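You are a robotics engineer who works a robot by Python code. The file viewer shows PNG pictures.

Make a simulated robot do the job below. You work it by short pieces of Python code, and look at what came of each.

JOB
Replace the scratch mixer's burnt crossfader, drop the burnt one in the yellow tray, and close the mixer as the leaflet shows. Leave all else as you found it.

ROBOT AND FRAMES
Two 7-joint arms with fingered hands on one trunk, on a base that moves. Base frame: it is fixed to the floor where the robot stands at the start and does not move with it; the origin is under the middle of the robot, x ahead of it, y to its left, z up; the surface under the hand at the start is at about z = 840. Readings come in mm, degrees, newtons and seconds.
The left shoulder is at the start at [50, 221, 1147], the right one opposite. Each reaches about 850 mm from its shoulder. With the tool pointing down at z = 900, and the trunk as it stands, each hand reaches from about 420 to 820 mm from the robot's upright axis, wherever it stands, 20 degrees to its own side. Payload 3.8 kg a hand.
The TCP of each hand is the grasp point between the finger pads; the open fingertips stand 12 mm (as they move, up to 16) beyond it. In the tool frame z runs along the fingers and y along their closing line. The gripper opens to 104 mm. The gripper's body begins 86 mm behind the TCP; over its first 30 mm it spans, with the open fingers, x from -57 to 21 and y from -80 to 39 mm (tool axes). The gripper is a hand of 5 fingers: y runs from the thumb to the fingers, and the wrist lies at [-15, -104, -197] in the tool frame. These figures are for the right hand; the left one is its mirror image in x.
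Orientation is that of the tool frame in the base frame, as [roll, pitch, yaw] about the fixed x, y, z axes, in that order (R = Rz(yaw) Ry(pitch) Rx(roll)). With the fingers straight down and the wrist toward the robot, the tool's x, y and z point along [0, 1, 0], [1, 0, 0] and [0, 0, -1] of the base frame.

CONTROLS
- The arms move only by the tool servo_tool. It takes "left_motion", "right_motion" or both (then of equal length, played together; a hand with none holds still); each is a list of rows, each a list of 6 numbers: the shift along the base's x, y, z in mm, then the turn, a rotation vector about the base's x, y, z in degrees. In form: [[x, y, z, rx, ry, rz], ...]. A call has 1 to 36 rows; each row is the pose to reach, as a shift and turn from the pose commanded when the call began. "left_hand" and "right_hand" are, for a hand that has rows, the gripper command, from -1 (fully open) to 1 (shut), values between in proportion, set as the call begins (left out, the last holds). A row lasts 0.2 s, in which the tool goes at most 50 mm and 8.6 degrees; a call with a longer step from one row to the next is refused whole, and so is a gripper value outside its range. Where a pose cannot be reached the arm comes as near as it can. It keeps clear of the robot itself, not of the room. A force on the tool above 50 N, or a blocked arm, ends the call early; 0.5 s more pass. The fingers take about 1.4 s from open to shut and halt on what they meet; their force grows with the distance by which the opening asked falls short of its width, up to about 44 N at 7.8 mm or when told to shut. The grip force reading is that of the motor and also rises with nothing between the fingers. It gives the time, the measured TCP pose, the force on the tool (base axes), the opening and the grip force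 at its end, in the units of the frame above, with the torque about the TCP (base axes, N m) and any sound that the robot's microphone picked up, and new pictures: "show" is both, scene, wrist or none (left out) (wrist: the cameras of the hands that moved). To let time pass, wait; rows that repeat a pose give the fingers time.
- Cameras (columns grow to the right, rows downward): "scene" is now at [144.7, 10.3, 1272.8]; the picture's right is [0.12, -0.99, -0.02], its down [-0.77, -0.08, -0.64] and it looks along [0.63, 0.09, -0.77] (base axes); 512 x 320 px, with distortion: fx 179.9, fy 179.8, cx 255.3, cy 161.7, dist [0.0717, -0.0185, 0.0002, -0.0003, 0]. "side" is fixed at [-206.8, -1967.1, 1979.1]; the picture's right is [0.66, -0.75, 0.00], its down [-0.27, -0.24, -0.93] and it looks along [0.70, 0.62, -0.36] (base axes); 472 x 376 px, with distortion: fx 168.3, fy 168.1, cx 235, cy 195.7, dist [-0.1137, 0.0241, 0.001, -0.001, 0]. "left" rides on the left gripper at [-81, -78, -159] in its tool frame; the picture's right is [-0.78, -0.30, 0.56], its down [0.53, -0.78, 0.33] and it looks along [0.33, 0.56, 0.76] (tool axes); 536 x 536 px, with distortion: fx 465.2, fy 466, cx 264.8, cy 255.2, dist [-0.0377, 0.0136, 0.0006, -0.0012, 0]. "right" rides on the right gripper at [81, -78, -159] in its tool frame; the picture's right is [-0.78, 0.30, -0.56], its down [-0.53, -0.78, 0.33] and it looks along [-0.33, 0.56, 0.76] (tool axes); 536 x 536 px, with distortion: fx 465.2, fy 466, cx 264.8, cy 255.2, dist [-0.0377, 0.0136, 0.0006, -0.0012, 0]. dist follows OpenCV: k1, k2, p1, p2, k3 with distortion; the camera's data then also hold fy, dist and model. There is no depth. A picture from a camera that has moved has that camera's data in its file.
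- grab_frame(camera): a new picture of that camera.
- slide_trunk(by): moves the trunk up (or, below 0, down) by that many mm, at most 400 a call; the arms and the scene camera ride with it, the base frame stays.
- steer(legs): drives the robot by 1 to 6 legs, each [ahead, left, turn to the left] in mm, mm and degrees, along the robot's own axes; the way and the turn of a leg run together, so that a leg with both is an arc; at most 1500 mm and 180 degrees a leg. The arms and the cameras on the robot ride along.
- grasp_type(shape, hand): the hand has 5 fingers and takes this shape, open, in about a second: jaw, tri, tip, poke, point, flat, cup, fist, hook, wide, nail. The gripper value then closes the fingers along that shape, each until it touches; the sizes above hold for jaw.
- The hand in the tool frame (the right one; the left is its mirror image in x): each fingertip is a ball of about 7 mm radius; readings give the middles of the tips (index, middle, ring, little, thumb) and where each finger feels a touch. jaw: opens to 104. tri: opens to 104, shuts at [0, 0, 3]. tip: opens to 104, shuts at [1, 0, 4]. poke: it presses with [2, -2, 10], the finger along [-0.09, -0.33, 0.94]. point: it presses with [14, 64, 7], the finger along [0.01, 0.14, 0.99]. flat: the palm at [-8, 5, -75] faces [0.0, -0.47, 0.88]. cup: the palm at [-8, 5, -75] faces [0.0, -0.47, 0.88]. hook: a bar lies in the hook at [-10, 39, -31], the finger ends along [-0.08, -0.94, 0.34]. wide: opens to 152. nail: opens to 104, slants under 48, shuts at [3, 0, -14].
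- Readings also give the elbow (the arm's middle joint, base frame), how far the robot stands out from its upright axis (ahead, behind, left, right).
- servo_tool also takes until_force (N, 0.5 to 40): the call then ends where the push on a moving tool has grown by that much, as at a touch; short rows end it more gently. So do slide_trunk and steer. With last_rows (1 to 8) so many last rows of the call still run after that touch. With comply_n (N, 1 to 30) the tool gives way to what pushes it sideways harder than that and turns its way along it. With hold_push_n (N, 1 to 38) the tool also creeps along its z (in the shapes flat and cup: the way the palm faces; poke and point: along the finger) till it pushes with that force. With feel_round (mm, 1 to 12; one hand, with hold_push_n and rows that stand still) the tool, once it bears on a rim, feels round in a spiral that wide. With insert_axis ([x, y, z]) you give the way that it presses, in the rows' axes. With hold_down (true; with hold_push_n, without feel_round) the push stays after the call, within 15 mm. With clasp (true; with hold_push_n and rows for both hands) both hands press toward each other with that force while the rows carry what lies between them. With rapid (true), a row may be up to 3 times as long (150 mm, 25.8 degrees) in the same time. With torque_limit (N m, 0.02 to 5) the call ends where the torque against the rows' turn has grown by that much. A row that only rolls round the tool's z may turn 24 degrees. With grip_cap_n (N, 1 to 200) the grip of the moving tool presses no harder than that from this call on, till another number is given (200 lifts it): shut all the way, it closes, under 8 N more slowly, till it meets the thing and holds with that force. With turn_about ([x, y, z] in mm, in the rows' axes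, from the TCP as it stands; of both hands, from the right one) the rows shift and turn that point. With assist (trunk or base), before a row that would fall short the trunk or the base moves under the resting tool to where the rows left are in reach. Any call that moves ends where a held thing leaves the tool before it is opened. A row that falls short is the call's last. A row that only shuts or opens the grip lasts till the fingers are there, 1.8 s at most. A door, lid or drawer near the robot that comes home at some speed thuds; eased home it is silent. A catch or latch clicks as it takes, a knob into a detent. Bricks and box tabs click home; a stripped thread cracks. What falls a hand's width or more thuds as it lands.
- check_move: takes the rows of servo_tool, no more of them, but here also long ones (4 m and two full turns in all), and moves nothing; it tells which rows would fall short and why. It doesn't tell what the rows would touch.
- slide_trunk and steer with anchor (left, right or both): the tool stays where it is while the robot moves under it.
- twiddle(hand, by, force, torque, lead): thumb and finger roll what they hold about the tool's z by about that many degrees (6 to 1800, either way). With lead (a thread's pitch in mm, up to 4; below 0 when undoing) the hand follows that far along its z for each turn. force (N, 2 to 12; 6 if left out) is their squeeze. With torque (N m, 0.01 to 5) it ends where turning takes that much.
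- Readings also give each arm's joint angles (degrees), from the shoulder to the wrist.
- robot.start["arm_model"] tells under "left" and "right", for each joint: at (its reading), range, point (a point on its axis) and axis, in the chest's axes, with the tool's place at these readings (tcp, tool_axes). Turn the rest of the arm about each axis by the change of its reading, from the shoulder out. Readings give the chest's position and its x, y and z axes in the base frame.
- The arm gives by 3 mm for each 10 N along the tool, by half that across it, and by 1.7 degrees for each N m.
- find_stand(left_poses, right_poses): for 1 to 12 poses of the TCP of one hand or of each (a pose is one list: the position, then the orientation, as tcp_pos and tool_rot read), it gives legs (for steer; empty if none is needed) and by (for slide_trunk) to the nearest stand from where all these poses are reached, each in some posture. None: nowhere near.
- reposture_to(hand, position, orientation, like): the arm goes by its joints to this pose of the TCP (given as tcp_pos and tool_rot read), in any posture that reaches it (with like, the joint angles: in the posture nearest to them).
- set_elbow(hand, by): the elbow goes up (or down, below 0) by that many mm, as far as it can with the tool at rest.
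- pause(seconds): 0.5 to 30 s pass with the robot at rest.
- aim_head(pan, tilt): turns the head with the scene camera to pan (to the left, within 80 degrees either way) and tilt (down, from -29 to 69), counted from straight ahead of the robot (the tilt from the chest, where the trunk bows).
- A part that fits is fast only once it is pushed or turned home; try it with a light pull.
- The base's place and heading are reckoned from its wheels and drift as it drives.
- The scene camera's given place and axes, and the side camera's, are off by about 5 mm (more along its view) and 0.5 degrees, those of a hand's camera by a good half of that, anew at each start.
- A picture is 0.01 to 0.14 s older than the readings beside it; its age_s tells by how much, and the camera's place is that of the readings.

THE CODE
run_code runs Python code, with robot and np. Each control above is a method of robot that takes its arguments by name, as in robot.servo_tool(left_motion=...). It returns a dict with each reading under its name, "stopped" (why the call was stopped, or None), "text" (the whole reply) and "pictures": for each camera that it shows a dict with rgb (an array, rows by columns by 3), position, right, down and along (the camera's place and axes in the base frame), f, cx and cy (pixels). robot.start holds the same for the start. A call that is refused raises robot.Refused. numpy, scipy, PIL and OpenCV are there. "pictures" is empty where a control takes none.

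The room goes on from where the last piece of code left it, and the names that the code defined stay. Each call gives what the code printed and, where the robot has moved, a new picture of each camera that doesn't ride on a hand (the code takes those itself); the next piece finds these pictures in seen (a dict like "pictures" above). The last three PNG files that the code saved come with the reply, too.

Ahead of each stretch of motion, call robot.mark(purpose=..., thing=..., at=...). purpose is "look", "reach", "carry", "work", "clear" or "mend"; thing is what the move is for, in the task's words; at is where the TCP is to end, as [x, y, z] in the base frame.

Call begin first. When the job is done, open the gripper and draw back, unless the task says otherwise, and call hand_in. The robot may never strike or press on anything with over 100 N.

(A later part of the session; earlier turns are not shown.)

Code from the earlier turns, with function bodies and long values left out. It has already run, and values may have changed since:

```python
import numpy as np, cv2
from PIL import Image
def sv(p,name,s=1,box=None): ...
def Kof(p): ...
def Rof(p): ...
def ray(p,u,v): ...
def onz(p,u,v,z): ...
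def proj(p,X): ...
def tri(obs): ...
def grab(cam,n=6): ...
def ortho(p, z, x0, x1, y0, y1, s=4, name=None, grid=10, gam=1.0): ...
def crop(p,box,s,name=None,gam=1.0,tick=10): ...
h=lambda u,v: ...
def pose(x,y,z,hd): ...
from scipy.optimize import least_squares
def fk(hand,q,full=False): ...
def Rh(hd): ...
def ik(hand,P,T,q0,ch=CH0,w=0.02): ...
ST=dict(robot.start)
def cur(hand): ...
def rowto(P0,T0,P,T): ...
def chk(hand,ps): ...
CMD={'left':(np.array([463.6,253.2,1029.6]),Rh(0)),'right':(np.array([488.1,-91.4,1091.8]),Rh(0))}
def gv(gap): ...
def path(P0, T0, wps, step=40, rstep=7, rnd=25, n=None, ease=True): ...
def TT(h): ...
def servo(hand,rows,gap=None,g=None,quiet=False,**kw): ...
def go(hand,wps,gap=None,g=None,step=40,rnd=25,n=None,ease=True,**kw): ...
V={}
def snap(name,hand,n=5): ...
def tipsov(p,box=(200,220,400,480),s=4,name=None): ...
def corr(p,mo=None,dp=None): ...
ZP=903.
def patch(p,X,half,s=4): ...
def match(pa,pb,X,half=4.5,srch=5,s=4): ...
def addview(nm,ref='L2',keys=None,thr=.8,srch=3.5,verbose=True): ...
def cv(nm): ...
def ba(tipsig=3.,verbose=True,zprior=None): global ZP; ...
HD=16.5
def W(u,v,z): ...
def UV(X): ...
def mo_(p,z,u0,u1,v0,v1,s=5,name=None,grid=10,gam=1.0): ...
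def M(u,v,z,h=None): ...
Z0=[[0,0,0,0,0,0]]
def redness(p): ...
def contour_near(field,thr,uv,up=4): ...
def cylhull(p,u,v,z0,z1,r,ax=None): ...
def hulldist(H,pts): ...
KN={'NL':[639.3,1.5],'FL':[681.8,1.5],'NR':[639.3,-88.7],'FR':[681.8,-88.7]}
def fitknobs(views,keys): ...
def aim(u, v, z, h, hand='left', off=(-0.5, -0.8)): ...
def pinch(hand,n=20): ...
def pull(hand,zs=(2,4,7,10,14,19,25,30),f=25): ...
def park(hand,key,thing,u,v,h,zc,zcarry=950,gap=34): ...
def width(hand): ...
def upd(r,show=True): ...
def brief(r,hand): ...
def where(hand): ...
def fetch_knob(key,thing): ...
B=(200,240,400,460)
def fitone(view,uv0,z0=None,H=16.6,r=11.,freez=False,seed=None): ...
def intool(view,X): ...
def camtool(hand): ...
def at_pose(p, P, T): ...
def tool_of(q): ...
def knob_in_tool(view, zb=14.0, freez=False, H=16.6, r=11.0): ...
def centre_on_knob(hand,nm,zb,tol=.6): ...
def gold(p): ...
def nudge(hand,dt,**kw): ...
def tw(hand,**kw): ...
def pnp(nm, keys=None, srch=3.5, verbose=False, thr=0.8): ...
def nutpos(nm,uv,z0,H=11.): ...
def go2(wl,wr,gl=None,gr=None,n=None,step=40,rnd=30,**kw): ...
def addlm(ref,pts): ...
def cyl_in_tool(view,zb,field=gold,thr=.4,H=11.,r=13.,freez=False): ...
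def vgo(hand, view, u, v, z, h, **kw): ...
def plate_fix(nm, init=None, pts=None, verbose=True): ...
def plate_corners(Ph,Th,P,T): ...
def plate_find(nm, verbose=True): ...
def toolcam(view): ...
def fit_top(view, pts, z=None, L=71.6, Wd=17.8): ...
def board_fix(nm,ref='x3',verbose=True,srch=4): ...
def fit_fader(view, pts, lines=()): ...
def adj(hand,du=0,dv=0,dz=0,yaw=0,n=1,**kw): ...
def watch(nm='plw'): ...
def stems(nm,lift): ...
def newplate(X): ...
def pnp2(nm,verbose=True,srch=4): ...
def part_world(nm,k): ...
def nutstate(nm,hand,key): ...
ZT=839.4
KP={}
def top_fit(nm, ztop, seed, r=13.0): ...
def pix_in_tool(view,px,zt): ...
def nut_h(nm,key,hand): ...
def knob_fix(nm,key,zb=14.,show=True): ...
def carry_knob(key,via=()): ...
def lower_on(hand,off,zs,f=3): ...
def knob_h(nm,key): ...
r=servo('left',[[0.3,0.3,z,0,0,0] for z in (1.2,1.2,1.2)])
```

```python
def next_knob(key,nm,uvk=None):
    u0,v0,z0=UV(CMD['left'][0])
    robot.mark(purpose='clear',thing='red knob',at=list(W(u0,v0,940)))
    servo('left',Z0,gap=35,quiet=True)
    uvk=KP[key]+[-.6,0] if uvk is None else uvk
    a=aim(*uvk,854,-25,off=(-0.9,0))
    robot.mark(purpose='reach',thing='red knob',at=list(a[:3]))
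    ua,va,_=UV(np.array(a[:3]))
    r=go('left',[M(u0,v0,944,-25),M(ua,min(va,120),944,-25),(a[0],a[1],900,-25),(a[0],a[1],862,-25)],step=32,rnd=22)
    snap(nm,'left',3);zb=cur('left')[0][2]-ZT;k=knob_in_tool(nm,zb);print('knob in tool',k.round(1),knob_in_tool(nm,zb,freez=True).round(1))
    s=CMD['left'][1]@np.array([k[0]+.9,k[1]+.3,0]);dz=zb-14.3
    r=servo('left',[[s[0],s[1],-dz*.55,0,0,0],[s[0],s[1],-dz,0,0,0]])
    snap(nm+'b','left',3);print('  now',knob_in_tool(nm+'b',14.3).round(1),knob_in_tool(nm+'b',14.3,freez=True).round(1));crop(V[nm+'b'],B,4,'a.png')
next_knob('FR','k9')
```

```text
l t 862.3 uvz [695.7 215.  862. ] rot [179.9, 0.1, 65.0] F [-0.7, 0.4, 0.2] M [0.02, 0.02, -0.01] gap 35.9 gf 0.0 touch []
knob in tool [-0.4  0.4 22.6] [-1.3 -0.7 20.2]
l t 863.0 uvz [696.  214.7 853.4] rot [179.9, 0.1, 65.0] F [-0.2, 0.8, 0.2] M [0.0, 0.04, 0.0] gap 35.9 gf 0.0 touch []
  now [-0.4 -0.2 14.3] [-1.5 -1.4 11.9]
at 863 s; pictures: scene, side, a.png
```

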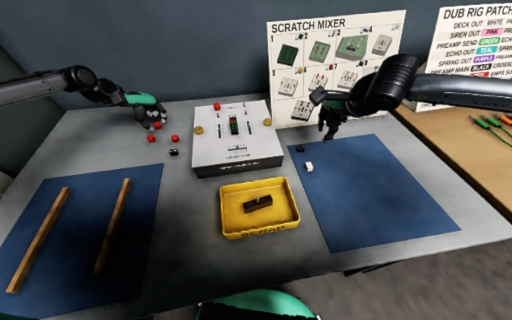

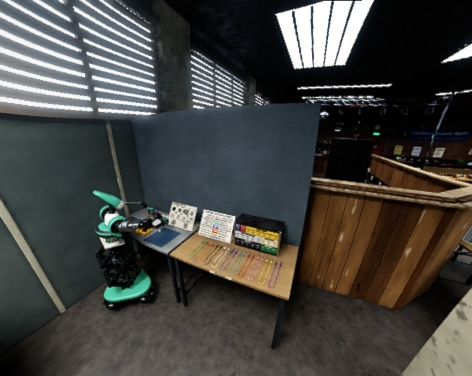

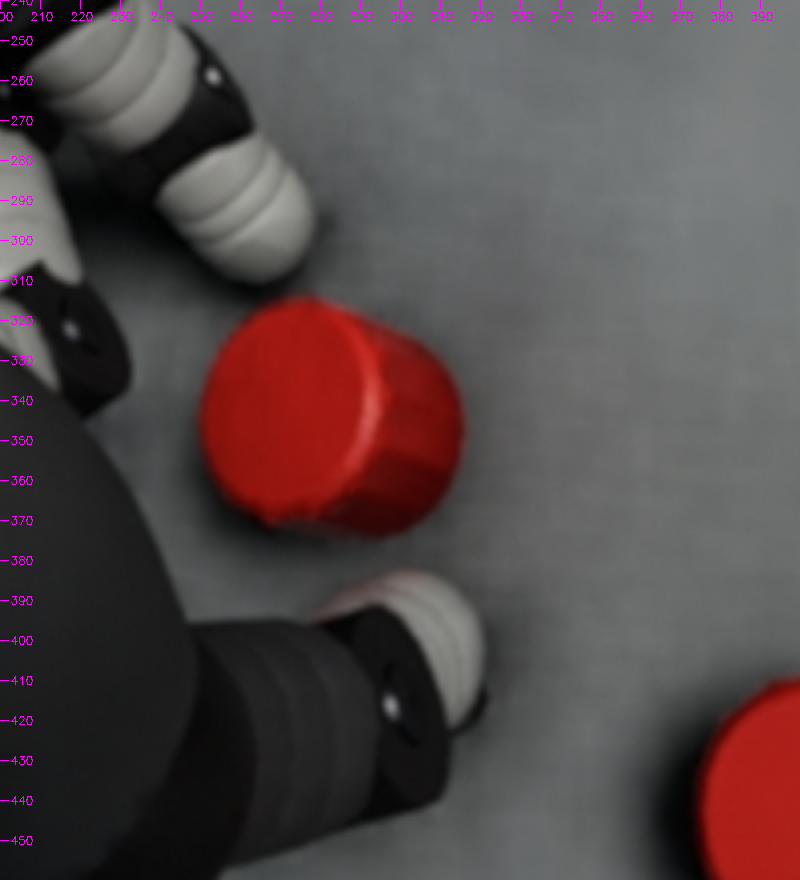

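```python
def pick_carry(key,nm,via):
    robot.mark(purpose='reach',thing='red knob',at=list(cur('left')[0]))
    pinch('left',16);snap(nm,'left',3);k=knob_in_tool(nm,13.8);print('held',k.round(1),width('left'))
    if not(-2.2<k[0]<0.6 and width('left')>19.5): crop(V[nm],B,4,'a.png');print('HOLD?');return None
    u0,v0,_=UV(CMD['left'][0]);a=aim(*KN[key],934,-25,off=(k[0],k[1]))
    robot.mark(purpose='carry',thing='red knob',at=list(a[:3]))
    go('left',[M(u0,v0,930,-25),*via,(a[0],a[1],948,-25),a],step=28,rnd=22)
    return knob_fix(nm+'b',key)
w=pick_carry('FR','k10',[M(688,130,950,-25)])
```

```text
l t 864.3 uvz [696.  215.  853.5] rot [179.9, 0.1, 65.0] F [-0.07, 0.16, -0.09] M [0.03, 0.01, 0.02] gap 17.3 gf 16.5 touch [[0.3, 12.7, 3.3], [0.5, -10.0, 2.2]]
held [-0.1  1.4 13.8] 22.727516362330487
l t 868.4 uvz [679.3 -87.2 934.3] rot [179.9, 0.1, 65.0] F [-0.4, -0.1, -0.7] M [-0.01, -0.03, -0.01] gap 16.3 gf 15.6 touch [[-0.6, 11.0, 4.0], [0.1, -9.7, 3.9]]
k10b 8 marks med 0.06 tcp [679.64 -87.42 932.81] [179.96   0.06  65.2 ]
  in tool [ 0.1  0.6 14. ] [-0.8 -0.3 12.4] knob [680.16 -87.82 918.81] [678.92 -87.83 920.42] off [-0.16 -1.36]
at 868 s; pictures: scene, side, a.png
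```

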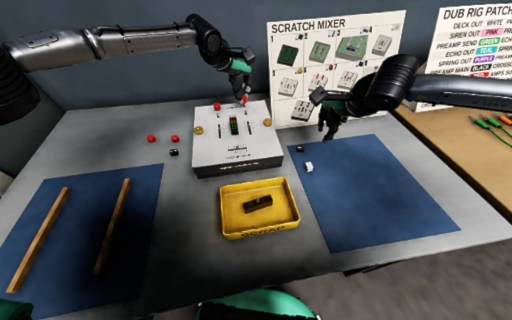

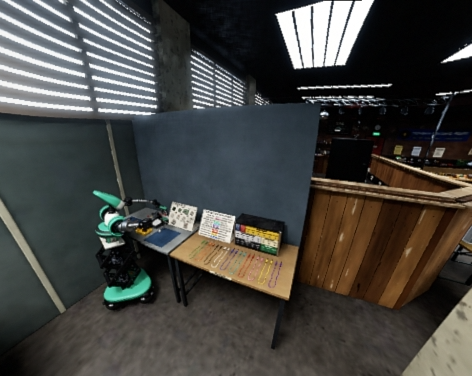

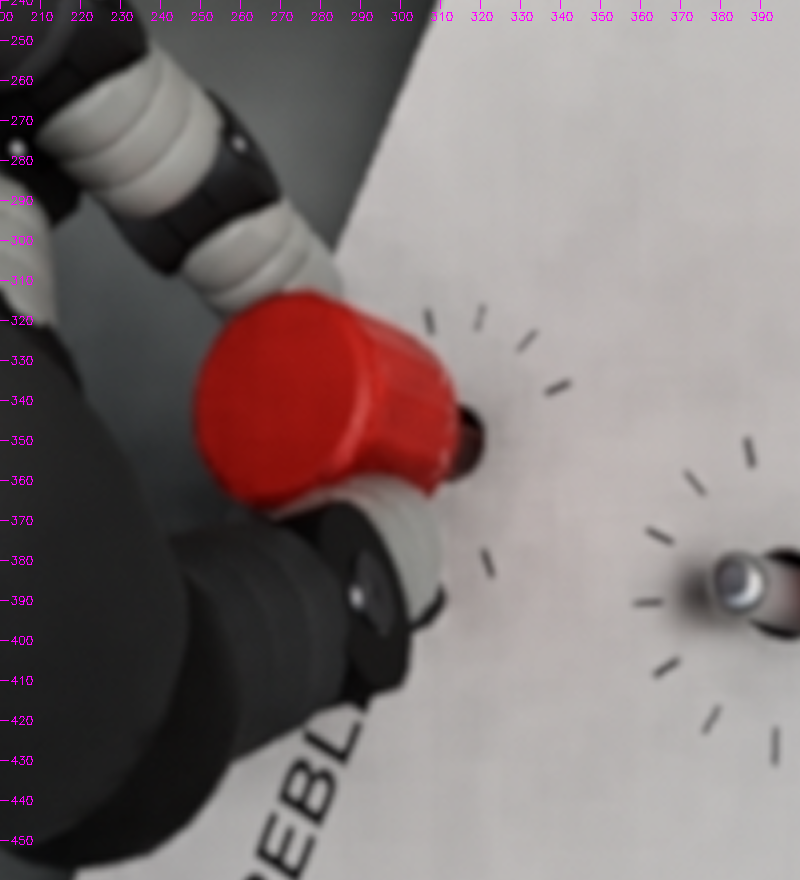

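```python
def heard(r): return [l for l in r['text'].split('\n') if 'heard' in l]
def seat_knob(key,off,nm):
    P0=cur('left')[0];robot.mark(purpose='carry',thing='red knob',at=[P0[0],P0[1],917])
    r=lower_on('left',off,(0.5,1.5,2.5,3.5,4.5,6,8,10,12,13.5,15,16,17,18),3)
    snap(nm,'left',3);P,T=pnp2(nm);hh=knob_h(nm,key);print('height',hh,heard(r))
    if P[2]>921: crop(V[nm],B,4,'a.png');print('NOT ON');return
    robot.mark(purpose='work',thing='red knob',at=[P0[0],P0[1],916])
    r=servo('left',[[0,0,-z,0,0,0] for z in (1,2,3,4,5,6,7)],until_force=11)
    snap(nm+'b','left',3);pnp2(nm+'b');print('height',knob_h(nm+'b',key),'was',knob_h('on_'+key,key),heard(r));crop(V[nm+'b'],B,4,'a.png');return r
r=seat_knob('FR',(0.4,-1.35),'k11')
```

```text
l t 870.7 uvz [678.3 -89.3 926.9] rot [179.9, 0.0, 65.0] F [-1.1, 1.0, 1.1] M [0.02, 0.02, -0.02] gap 16.8 gf 15.2 touch [[-0.2, 11.1, 4.4], [-0.2, -9.6, 3.1]]
   > stopped in row 9 (left hand): the force on the tool changed by as much as was asked; the commanded pose now lies on the row's line, as far along as the tool got
k11 9 marks med 0.06 tcp [679.65 -89.44 926.56] [179.89   0.01  65.19]
height 10.67 []
NOT ON
at 871 s; pictures: scene, side, a.png
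```

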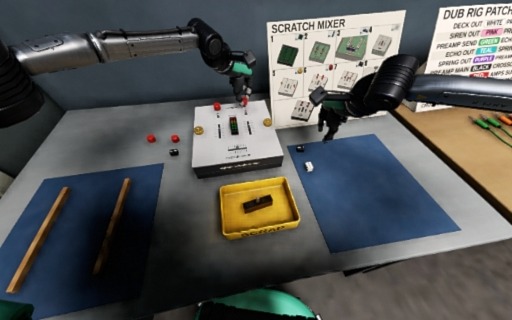

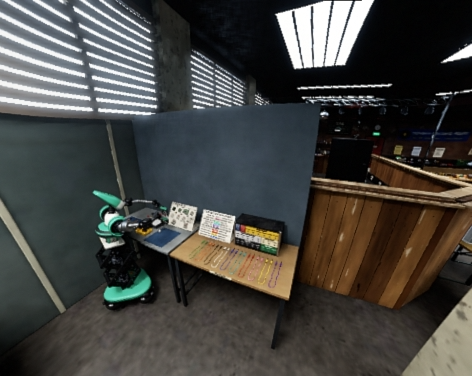

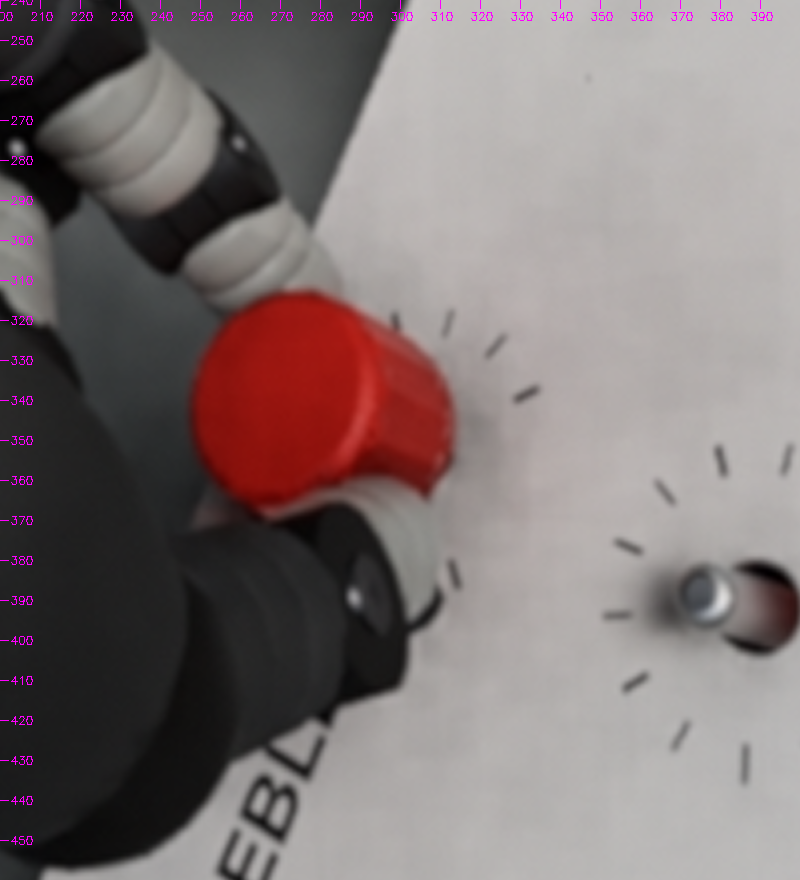

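```python
k=knob_in_tool('k11',13.3);print(k.round(1),part_world('k11',k).round(2),KN['FR'])
robot.mark(purpose='carry',thing='red knob',at=list(cur('left')[0]+[0,0,-10]))
r=servo('left',[[-0.5,0.7,-z,0,0,0] for z in (0.3,1.5,3,4.5,6,7.5,9,10,11,12)],until_force=3.5)
snap('k12','left',3);P,T=pnp2('k12');print('height',knob_h('k12','FR'),heard(r));crop(V['k12'],B,4,'a.png')
```

```text
[ 0.   0.4 13.3] [679.98 -89.71 913.26] [680.00839943 -89.17374036]
l t 873.1 uvz [680.9 -87.3 917.6] rot [179.9, 0.0, 65.1] F [1.0, 1.6, -0.1] M [0.0, -0.02, 0.01] gap 15.8 gf 16.1 touch [[-1.4, 12.2, 3.8], [-1.8, -10.4, 3.5]]
   > stopped in row 10 (left hand): the force on the tool changed by as much as was asked; the commanded pose now lies on the row's line, as far along as the tool got
k12 7 marks med 0.06 tcp [680.62 -87.49 917.83] [179.91  -0.04  65.24]
height 1.93 []
at 873 s; pictures: scene, side, a.png
```

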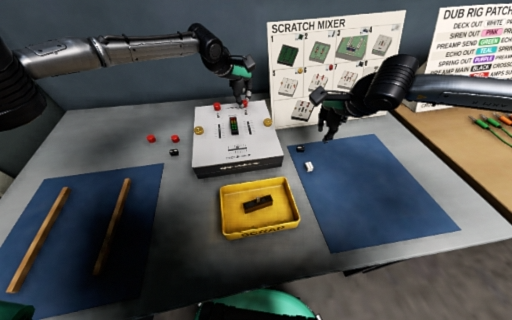

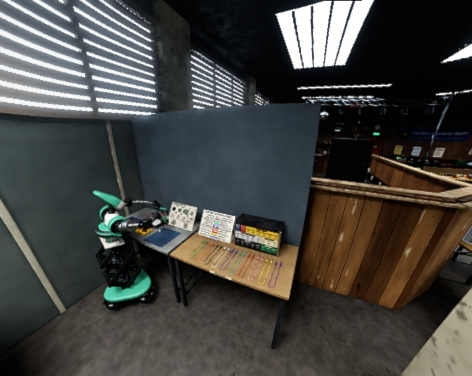

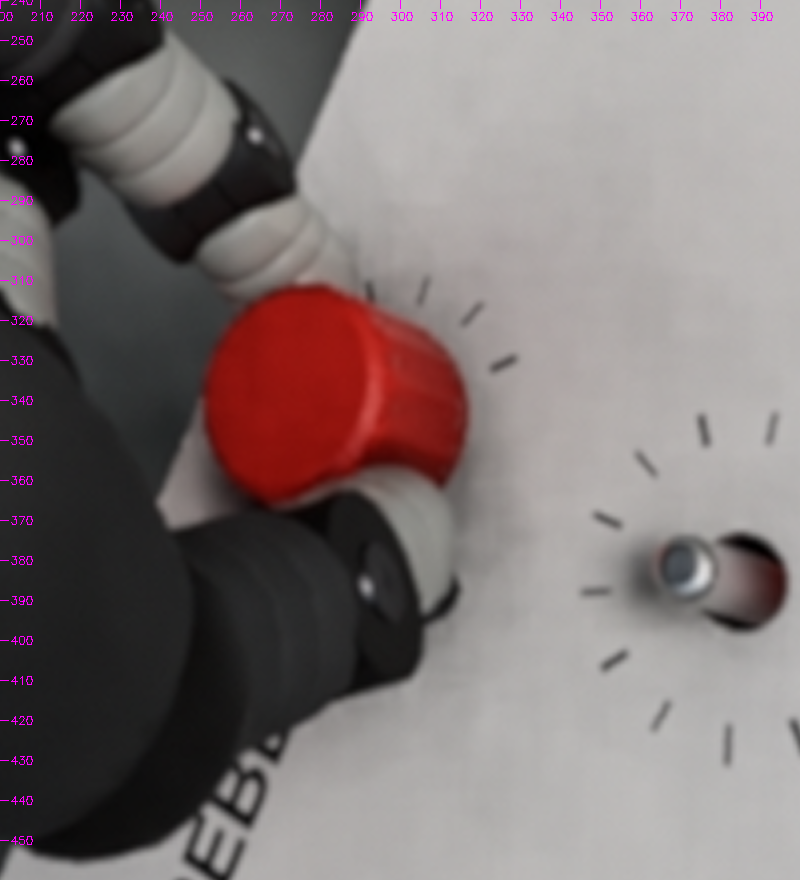

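```python
def press_home(key,nm,f=11):
    P0=cur('left')[0];robot.mark(purpose='work',thing='red knob',at=[P0[0],P0[1],916])
    r=servo('left',[[0,0,-z,0,0,0] for z in (1,2,3,4,5,6,7,8)],until_force=f);hd=heard(r)
    snap(nm,'left',3);pnp2(nm);print('height',knob_h(nm,key),'was',knob_h('on_'+key,key),hd);crop(V[nm],B,4,'a.png')
    return hd
def test_pull(key,nm):
    Fz=ST['left_wrist_force'][2];up=max(0,Fz)*.72+1.0
    robot.mark(purpose='work',thing='red knob',at=list(cur('left')[0]+[0,0,2]))
    r=servo('left',[[0,0,up*t,0,0,0] for t in (.35,.7,.9,1,1,1)])
    snap(nm,'left',3);pnp2(nm);print('up',up,'height',knob_h(nm,key),heard(r));crop(V[nm],B,4,'a.png')
hd=press_home('FR','k13')
if any('snap' in x for x in hd): test_pull('FR','k14')
```

```text
l t 874.9 uvz [679.9 -87.3 915.9] rot [179.6, 0.0, 65.1] F [1.3, 3.9, 8.2] M [0.0, -0.02, 0.02] gap 16.6 gf 15.8 touch [[-2.1, 11.5, 4.0], [-2.2, -9.4, 2.4]]
   > heard: snap
k13 7 marks med 0.06 tcp [680.74 -87.19 915.6 ] [179.54  -0.08  65.32]
height 1.29 was 0.65 ['heard: snap']
l t 876.2 uvz [680.9 -88.5 918.2] rot [179.7, 0.0, 65.1] F [1.96, 3.68, 0.8] M [-0.03, -0.01, 0.01] gap 16.5 gf 15.5 touch [[-1.8, 11.7, 4.1], [-2.8, -9.6, 3.2]]
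k14 7 marks med 0.09 tcp [680.86 -87.2  916.41] [179.85  -0.08  65.23]
up 6.903999999999999 height 1.19 []
at 876 s; pictures: scene, side, a.png
```

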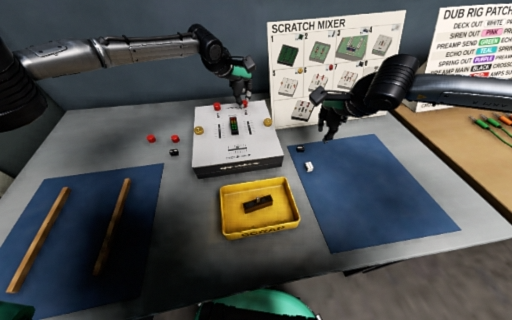

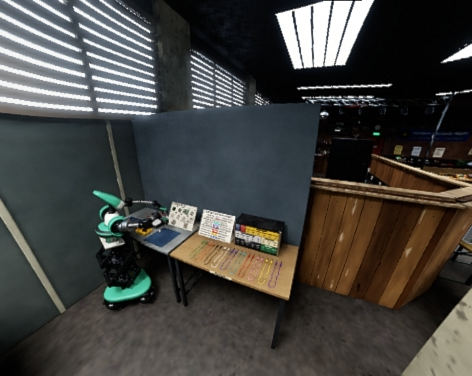

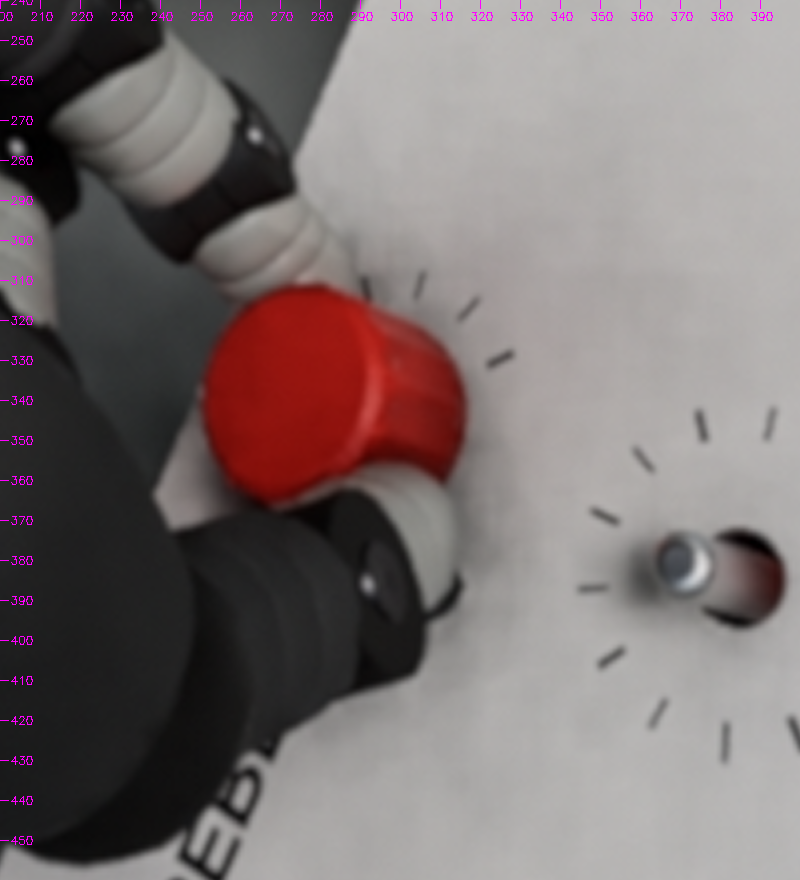

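```python
r=servo('left',[[0.4,0.8,z,0,0,0] for z in (1.2,2.2,2.2,2.2)])
snap('k15','left',3);pnp2('k15');print('height',knob_h('k15','FR'),heard(r));crop(V['k15'],B,4,'a.png')
```

```text
l t 877.1 uvz [681.  -88.1 918.5] rot [179.9, 0.0, 65.0] F [2.11, 1.92, -2.06] M [-0.01, -0.06, -0.02] gap 16.5 gf 16.4 touch [[-1.9, 11.3, 4.2], [-2.4, -10.1, 2.9]]
k15 7 marks med 0.07 tcp [680.99 -86.89 916.78] [179.94  -0.07  65.17]
height 1.21 []
at 877 s; pictures: scene, side, a.png
```

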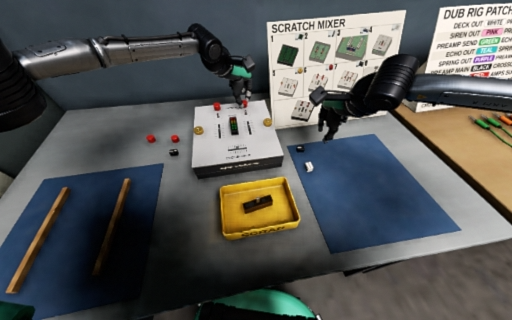

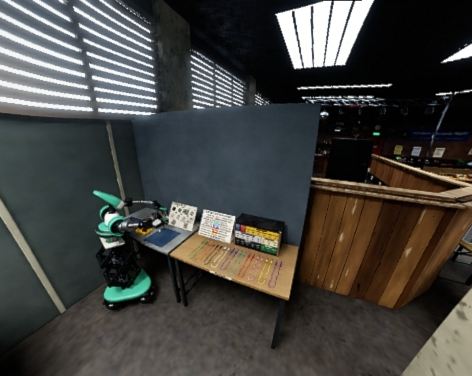

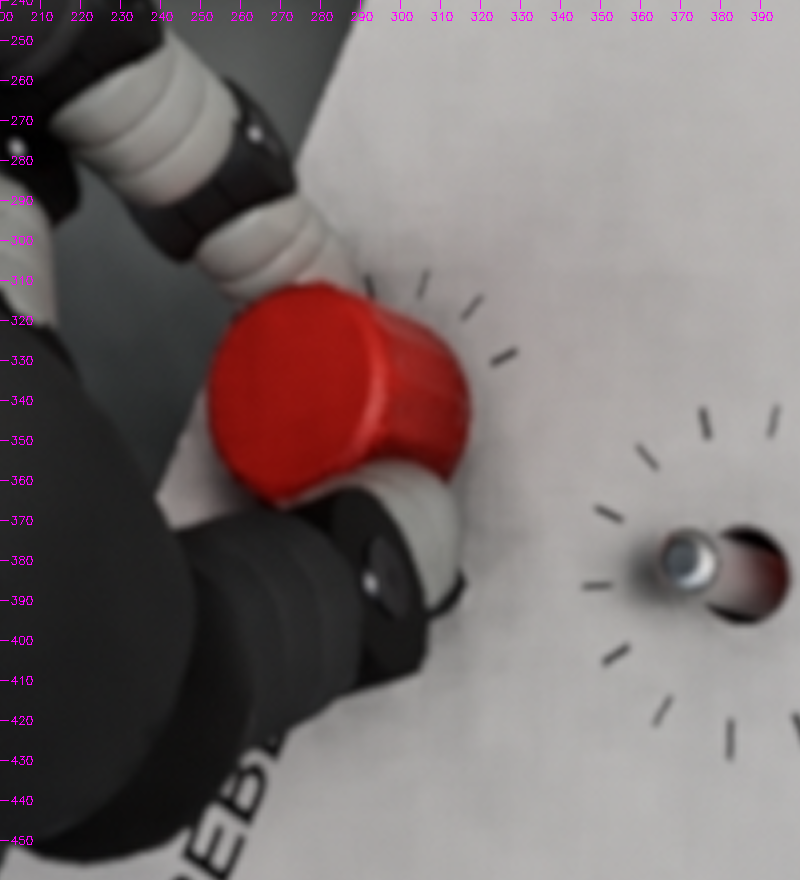

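```python
f1=fitone('k9b',KP['NR'],ZT);print(KP['NR'],f1,fitone('k9',KP['NR'],ZT),fitone('k2',KP['NL'],ZT),fitone('k2',KP['FL'],ZT),fitone('k9b',KP['FR'],ZT))
if f1 is not None and np.linalg.norm(f1[0]-KP['NR'])<3: next_knob('NR','k16')
```

```text
[633.13204525 225.47744886] (array([632.06279203, 226.33186949]), 0.77) (array([632.92528545, 225.29372941]), 0.59) (array([617.62943637, 150.06775708]), 0.44) (array([678.16208191, 148.1366732 ]), 0.24) (array([695.2830495 , 214.45117524]), 0.44)
l t 882.5 uvz [630.8 225.5 861.8] rot [-179.8, -0.1, 64.7] F [0.2, 0.0, 0.1] M [0.02, -0.02, -0.01] gap 33.9 gf 0.1 touch []
knob in tool [ 2.   0.5 22.4] [ 1.5 -0.  21.3]
l t 883.1 uvz [632.3 225.8 853.9] rot [-179.7, 0.0, 64.7] F [-0.2, 0.3, -0.5] M [0.0, 0.01, 0.0] gap 33.9 gf 0.1 touch []
  now [-0.8 -0.3 14.3] [-1.  -0.4 14. ]
at 883 s; pictures: scene, side, a.png
```

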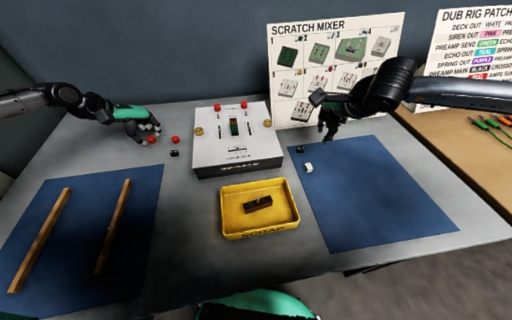

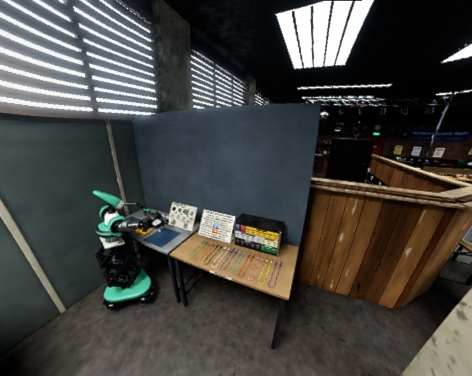

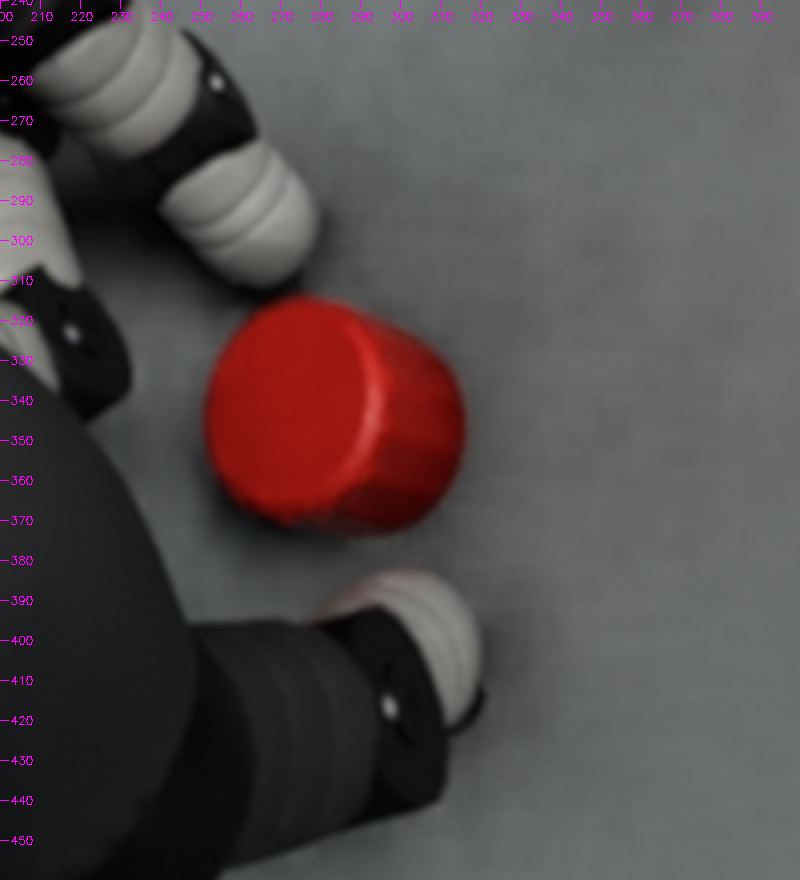

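```python
w=pick_carry('NR','k17',[M(634,130,950,-25)])
```

```text
l t 884.6 uvz [632.5 225.8 854.1] rot [-179.7, -0.1, 64.7] F [0.04, -0.35, -0.13] M [0.01, 0.01, 0.01] gap 14.6 gf 16.3 touch [[-0.2, 9.2, 4.3], [3.3, -12.6, 2.0]]
held [ 0.4 -2.4 13.8] 22.198648607516628
l t 888.9 uvz [638.2 -92.9 935.1] rot [-179.7, -0.1, 64.7] F [0.7, 0.8, 0.1] M [0.0, -0.01, -0.02] gap 15.1 gf 7.3 touch [[-1.8, 8.7, 4.2], [-1.7, -12.6, 2.5]]
k17b 7 marks med 0.12 tcp [637.7  -92.75 935.61] [-179.69   -0.23   64.85]
  in tool [ 2.3  2.9 14. ] [ -8.2  -7.6 -14.7] knob [641.41 -92.84 921.6 ] [626.57 -93.87 950.29] off [-3.66  3.52]
at 889 s; pictures: scene, side, a.png
```

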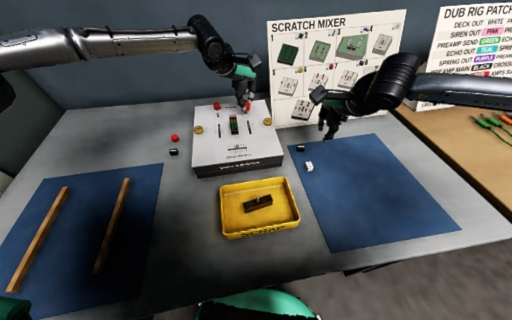

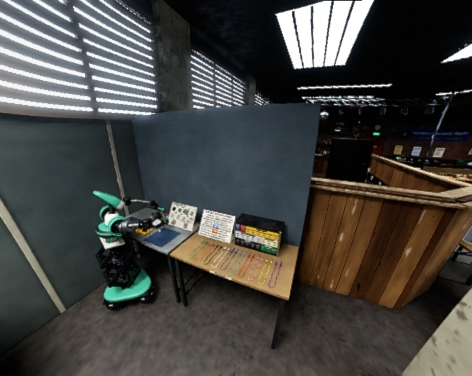

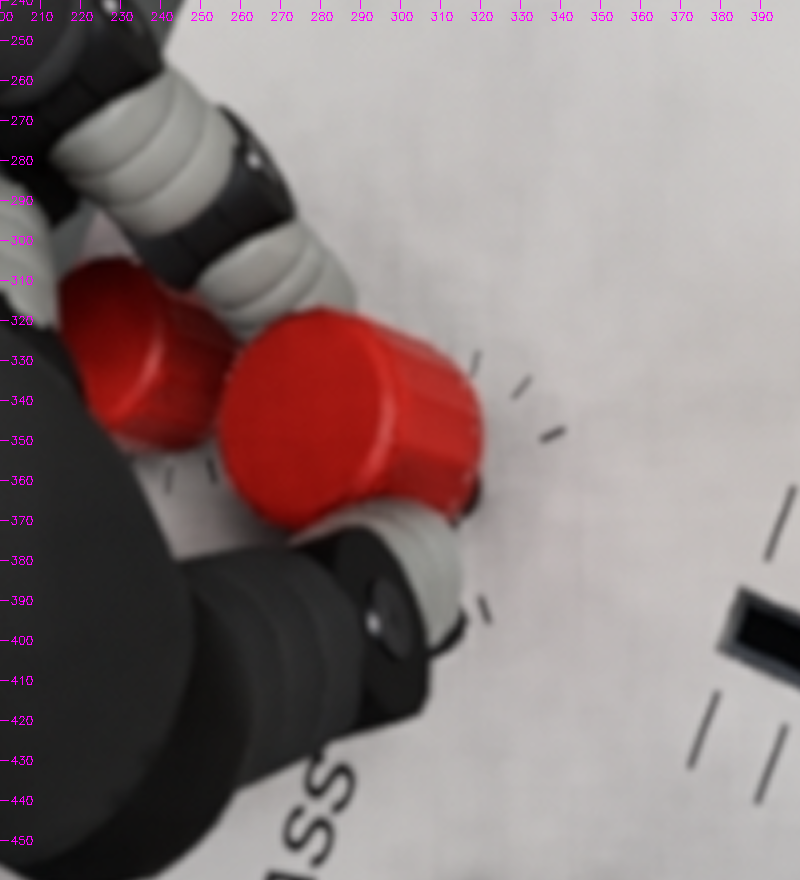

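```python
def clean_contour(p,seed,others):
    c=contour_near(redness(p),.35,seed)
    for q,o in others:
        d=hulldist(cylhull(q,*o,ZP+.8,ZP+17.4,11.),c);c=c[d>2.5]
    return c
def knob_in_tool2(view,zb,others=(),freez=False,H=16.6,r=11.):
    p=at_pose(V[view],np.zeros(3),Rh(HD));c=clean_contour(p,proj(p,W(0,0,2))[0],[(cv(view),KN[o]) for o in others])
    if freez: f=lambda x:hulldist(cylhull(p,x[0],x[1],x[2],x[2]+H,r),c);x0=[.1,.1,-zb]
    else: f=lambda x:hulldist(cylhull(p,x[0],x[1],-zb,-zb+H,r),c);x0=[.1,.1]
    g=lambda x:f(x-100);s=least_squares(g,np.array(x0)+100,loss='soft_l1',f_scale=.5,diff_step=1e-5);s=least_squares(g,s.x,loss='cauchy',f_scale=.3,diff_step=1e-5)
    x=s.x-100;return np.array([x[1],x[0],-x[2] if freez else zb])
def knob_h2(nm,key,others=()):
    p=cv(nm);c=clean_contour(p,proj(p,W(*KN[key],ZP+14))[0],[(p,KN[o]) for o in others])
    g=lambda x:hulldist(cylhull(p,*KN[key],x[0],x[0]+16.6,11.),c)
    s=least_squares(g,[ZP+1.],loss='soft_l1',f_scale=.5,diff_step=1e-5);s=least_squares(g,s.x,loss='cauchy',f_scale=.3,diff_step=1e-5);return round(s.x[0]-ZP,2)
for fz in(False,True):
    k=knob_in_tool2('k17b',14,['FR'],fz);w=part_world('k17b',k);print(k.round(1),w.round(2),(KN['NR']-w[:2]).round(2))
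print(ST['left_fingertips'],ST['left_finger_force'])
Image.fromarray(np.hstack([crop(V[n],B,3) for n in('k17','k17b','k4')])).save('a.png')
```

```text
[-2.1 -2.6 14. ] [634.36 -92.51 921.61] [3.39 3.19]
[-2.4 -2.9 13.3] [633.91 -92.53 922.32] [3.84 3.21]
[[-1.0, 13.5, 3.9], [7.8, -2.2, -59.1], [24.8, -4.0, -66.2], [37.1, -5.3, -71.4], [-1.3, -18.1, 2.8]] 7.3
at 889 s; pictures: a.png
```

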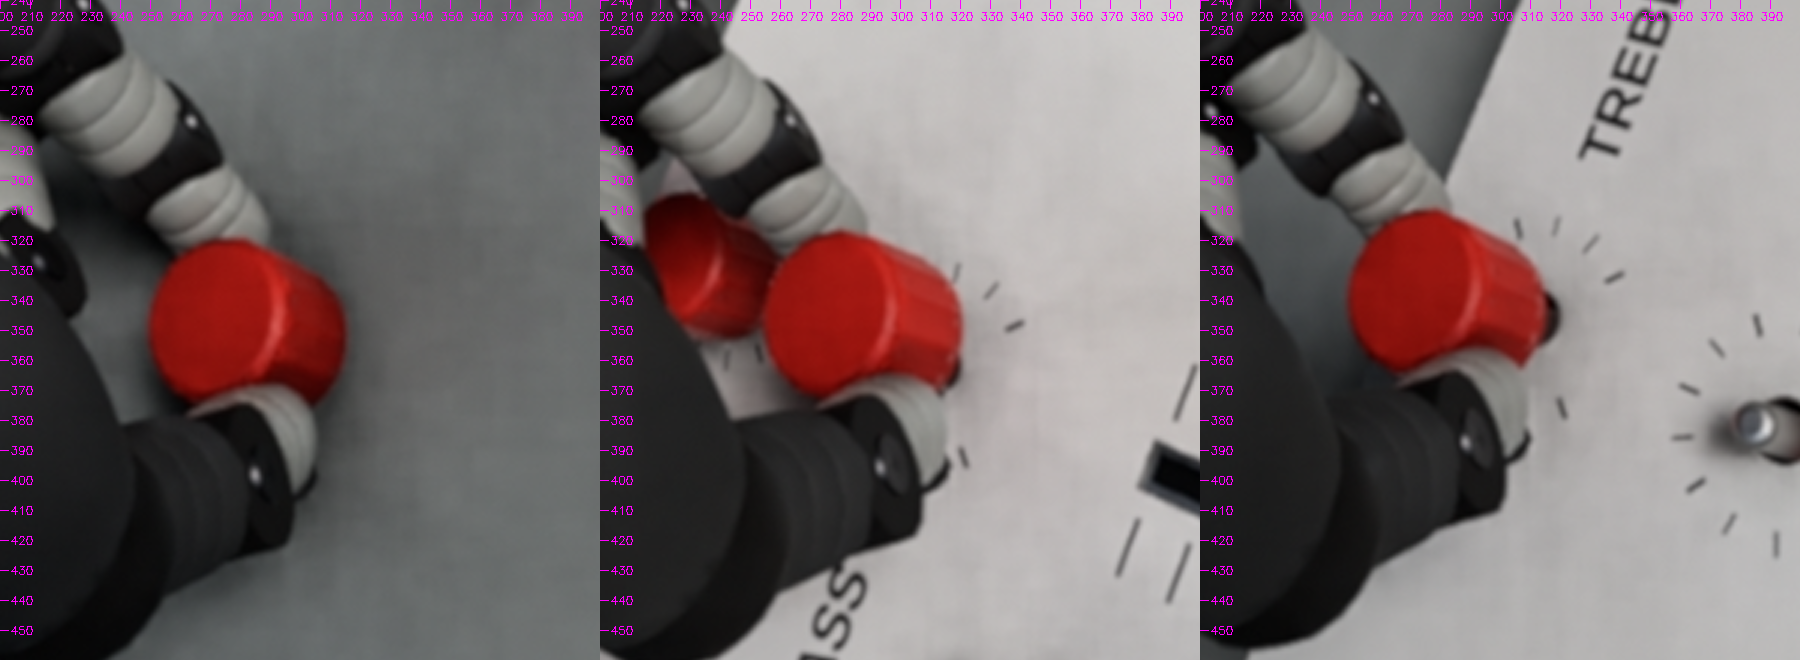

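```python
robot.mark(purpose='carry',thing='red knob',at=list(W(641.2,-89.5,917)))
adj('left',3.5,3.2,-3,0,n=2)
snap('k18','left',4);pnp2('k18')
for fz in(False,True):
    k=knob_in_tool2('k18',13.8,['FR'],fz);w=part_world('k18',k);print(k.round(1),w.round(2),(KN['NR']-w[:2]).round(2))
crop(V['k18'],B,4,'a.png')
```

```text
l t 889.8 uvz [640.6 -89.3 931.7] rot [-179.7, 0.0, 64.7] F [-0.1, 0.1, 0.3] M [0.04, 0.03, 0.04] gap 15.1 gf 7.3 touch [[-2.0, 9.1, 3.9], [-0.7, -12.5, 3.0]]
k18 5 marks med 0.1 tcp [641.37 -89.71 931.32] [-179.74   -0.21   64.8 ]
[-2.2 -2.6 13.8] [637.94 -89.5  917.53] [-0.19  0.18]
[-2.4 -2.9 13.2] [637.55 -89.52 918.08] [0.2 0.2]
at 890 s; pictures: scene, side, a.png
```

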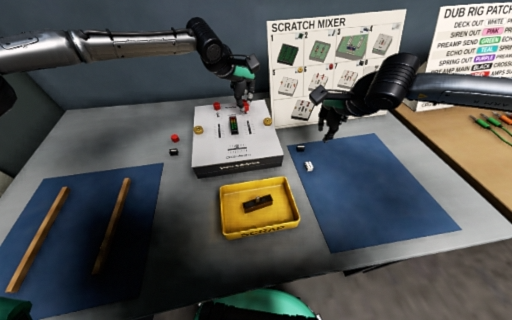

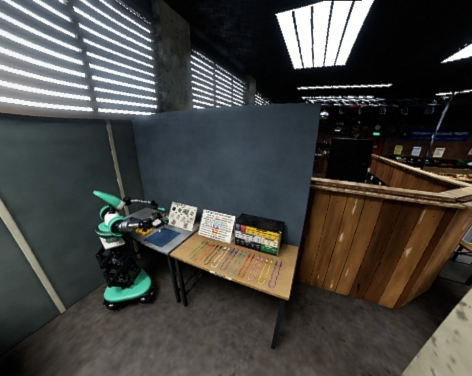

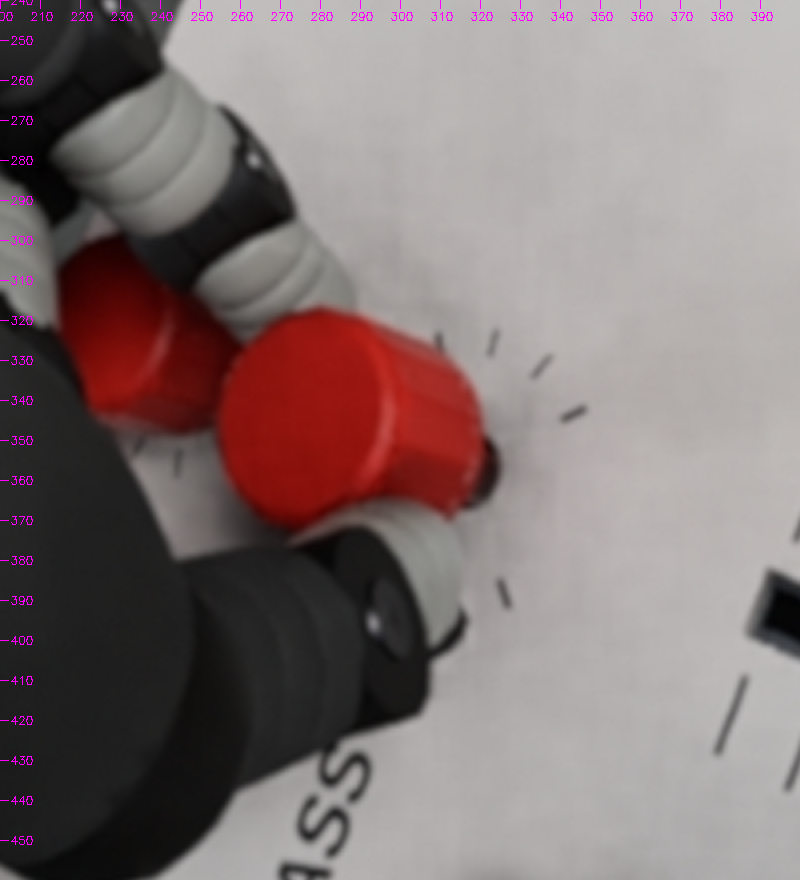

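```python
r=lower_on('left',(0,0.5),(1,2,3,4,5.5,7,9,11,12.5,14,15,16,17),3.5)
snap('k19','left',3);P,T=pnp2('k19');print('height',knob_h2('k19','NR',['FR']),heard(r));crop(V['k19'],B,4,'a.png')
```

```text
l t 892.8 uvz [639.3 -88.8 916.8] rot [-179.7, -0.1, 64.7] F [-0.4, -0.1, -0.3] M [-0.03, -0.03, 0.01] gap 15.8 gf 12.1 touch [[-1.5, 9.4, 3.9], [-1.0, -13.4, 2.7]]
   > heard: snap
   > stopped in row 13 (left hand): the force on the tool changed by as much as was asked; the commanded pose now lies on the row's line, as far along as the tool got
k19 6 marks med 0.1 tcp [640.86 -89.28 917.56] [-179.73   -0.22   64.79]
height 1.41 ['heard: snap']
at 893 s; pictures: scene, side, a.png
```

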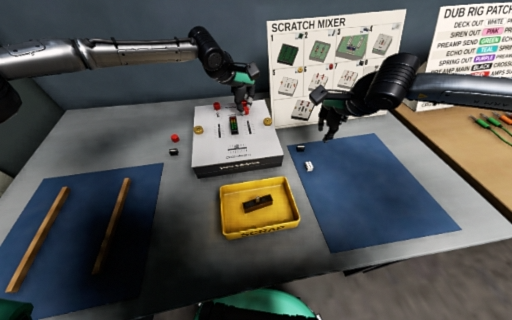

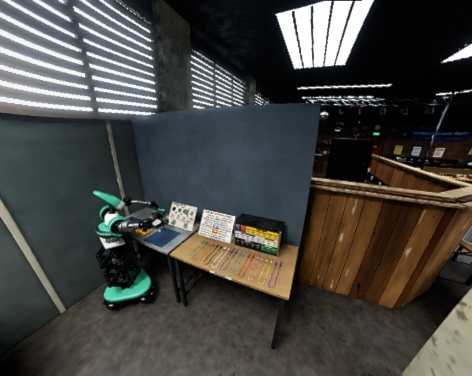

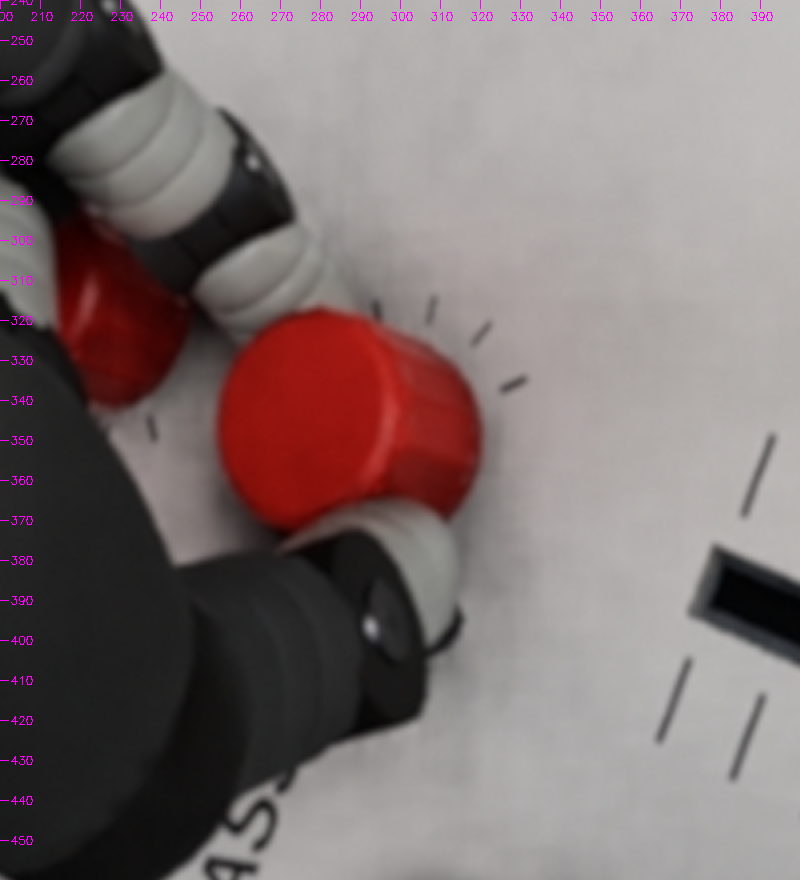

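```python
robot.mark(purpose='work',thing='red knob',at=list(cur('left')[0]+[0,0,1]))
r=servo('left',[[0,0,z,0,0,0] for z in (1.2,2.2,2.2,2.2)])
snap('k20','left',3);pnp2('k20');print('height',knob_h2('k20','NR',['FR']),'was',knob_h2('on_NR','NR',['FR']),heard(r));crop(V['k20'],B,4,'a.png')
```

```text
l t 894.1 uvz [639.2 -88.3 918. ] rot [-179.7, -0.1, 64.7] F [-1.23, 0.15, -2.88] M [0.01, -0.03, 0.01] gap 14.0 gf 15.5 touch [[-1.4, 8.8, 4.2], [-2.4, -13.4, 3.2]]
k20 7 marks med 0.09 tcp [641.04 -88.8  918.23] [-179.75   -0.22   64.81]
height 1.45 was 0.98 []
at 894 s; pictures: scene, side, a.png
```

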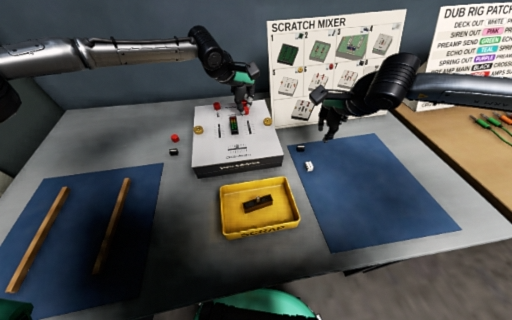

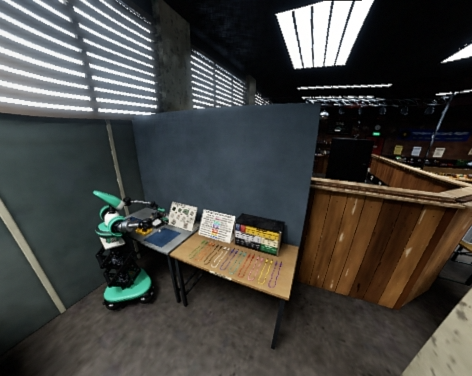

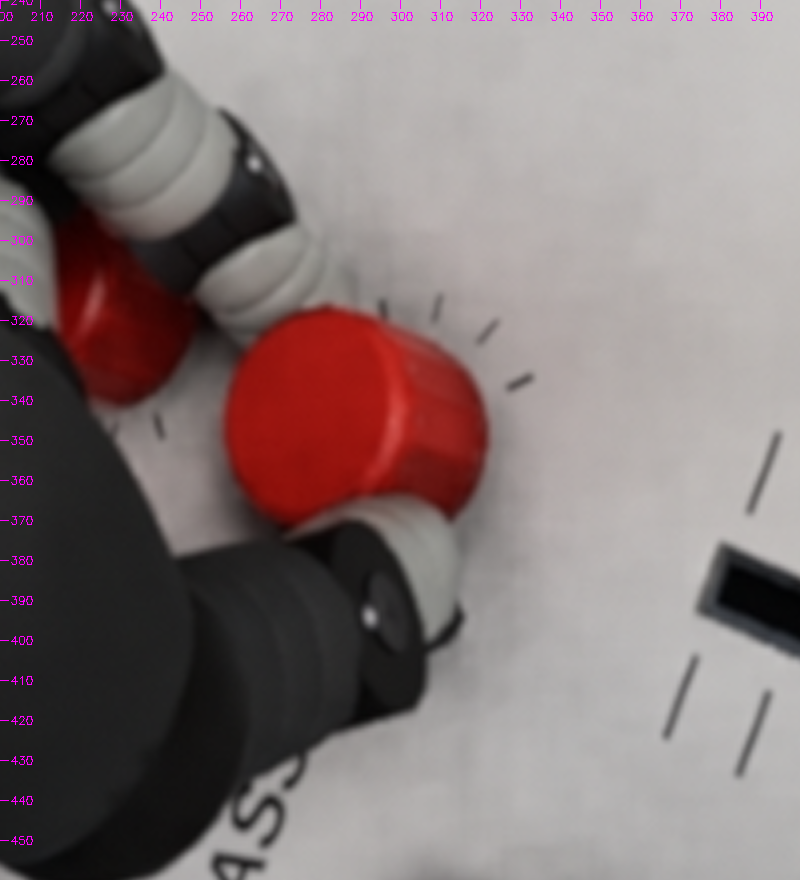

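```python
next_knob('NL','k21',uvk=np.array([619.6,150.0]))
```

```text
l t 899.1 uvz [621.7 150.3 862.9] rot [180.0, 0.2, 65.1] F [0.2, -1.0, 0.1] M [0.01, 0.01, 0.01] gap 37.3 gf 0.1 touch []
knob in tool [-1.2 -2.4 23.5] [-1.4 -2.6 23.1]
l t 899.8 uvz [620.3 150.3 853.4] rot [180.0, 0.2, 65.1] F [0.0, -0.2, -0.9] M [0.02, -0.03, 0.01] gap 37.3 gf 0.1 touch []
  now [-1.5 -0.4 14.3] [-1.9 -0.9 13.5]
at 900 s; pictures: scene, side, a.png
```

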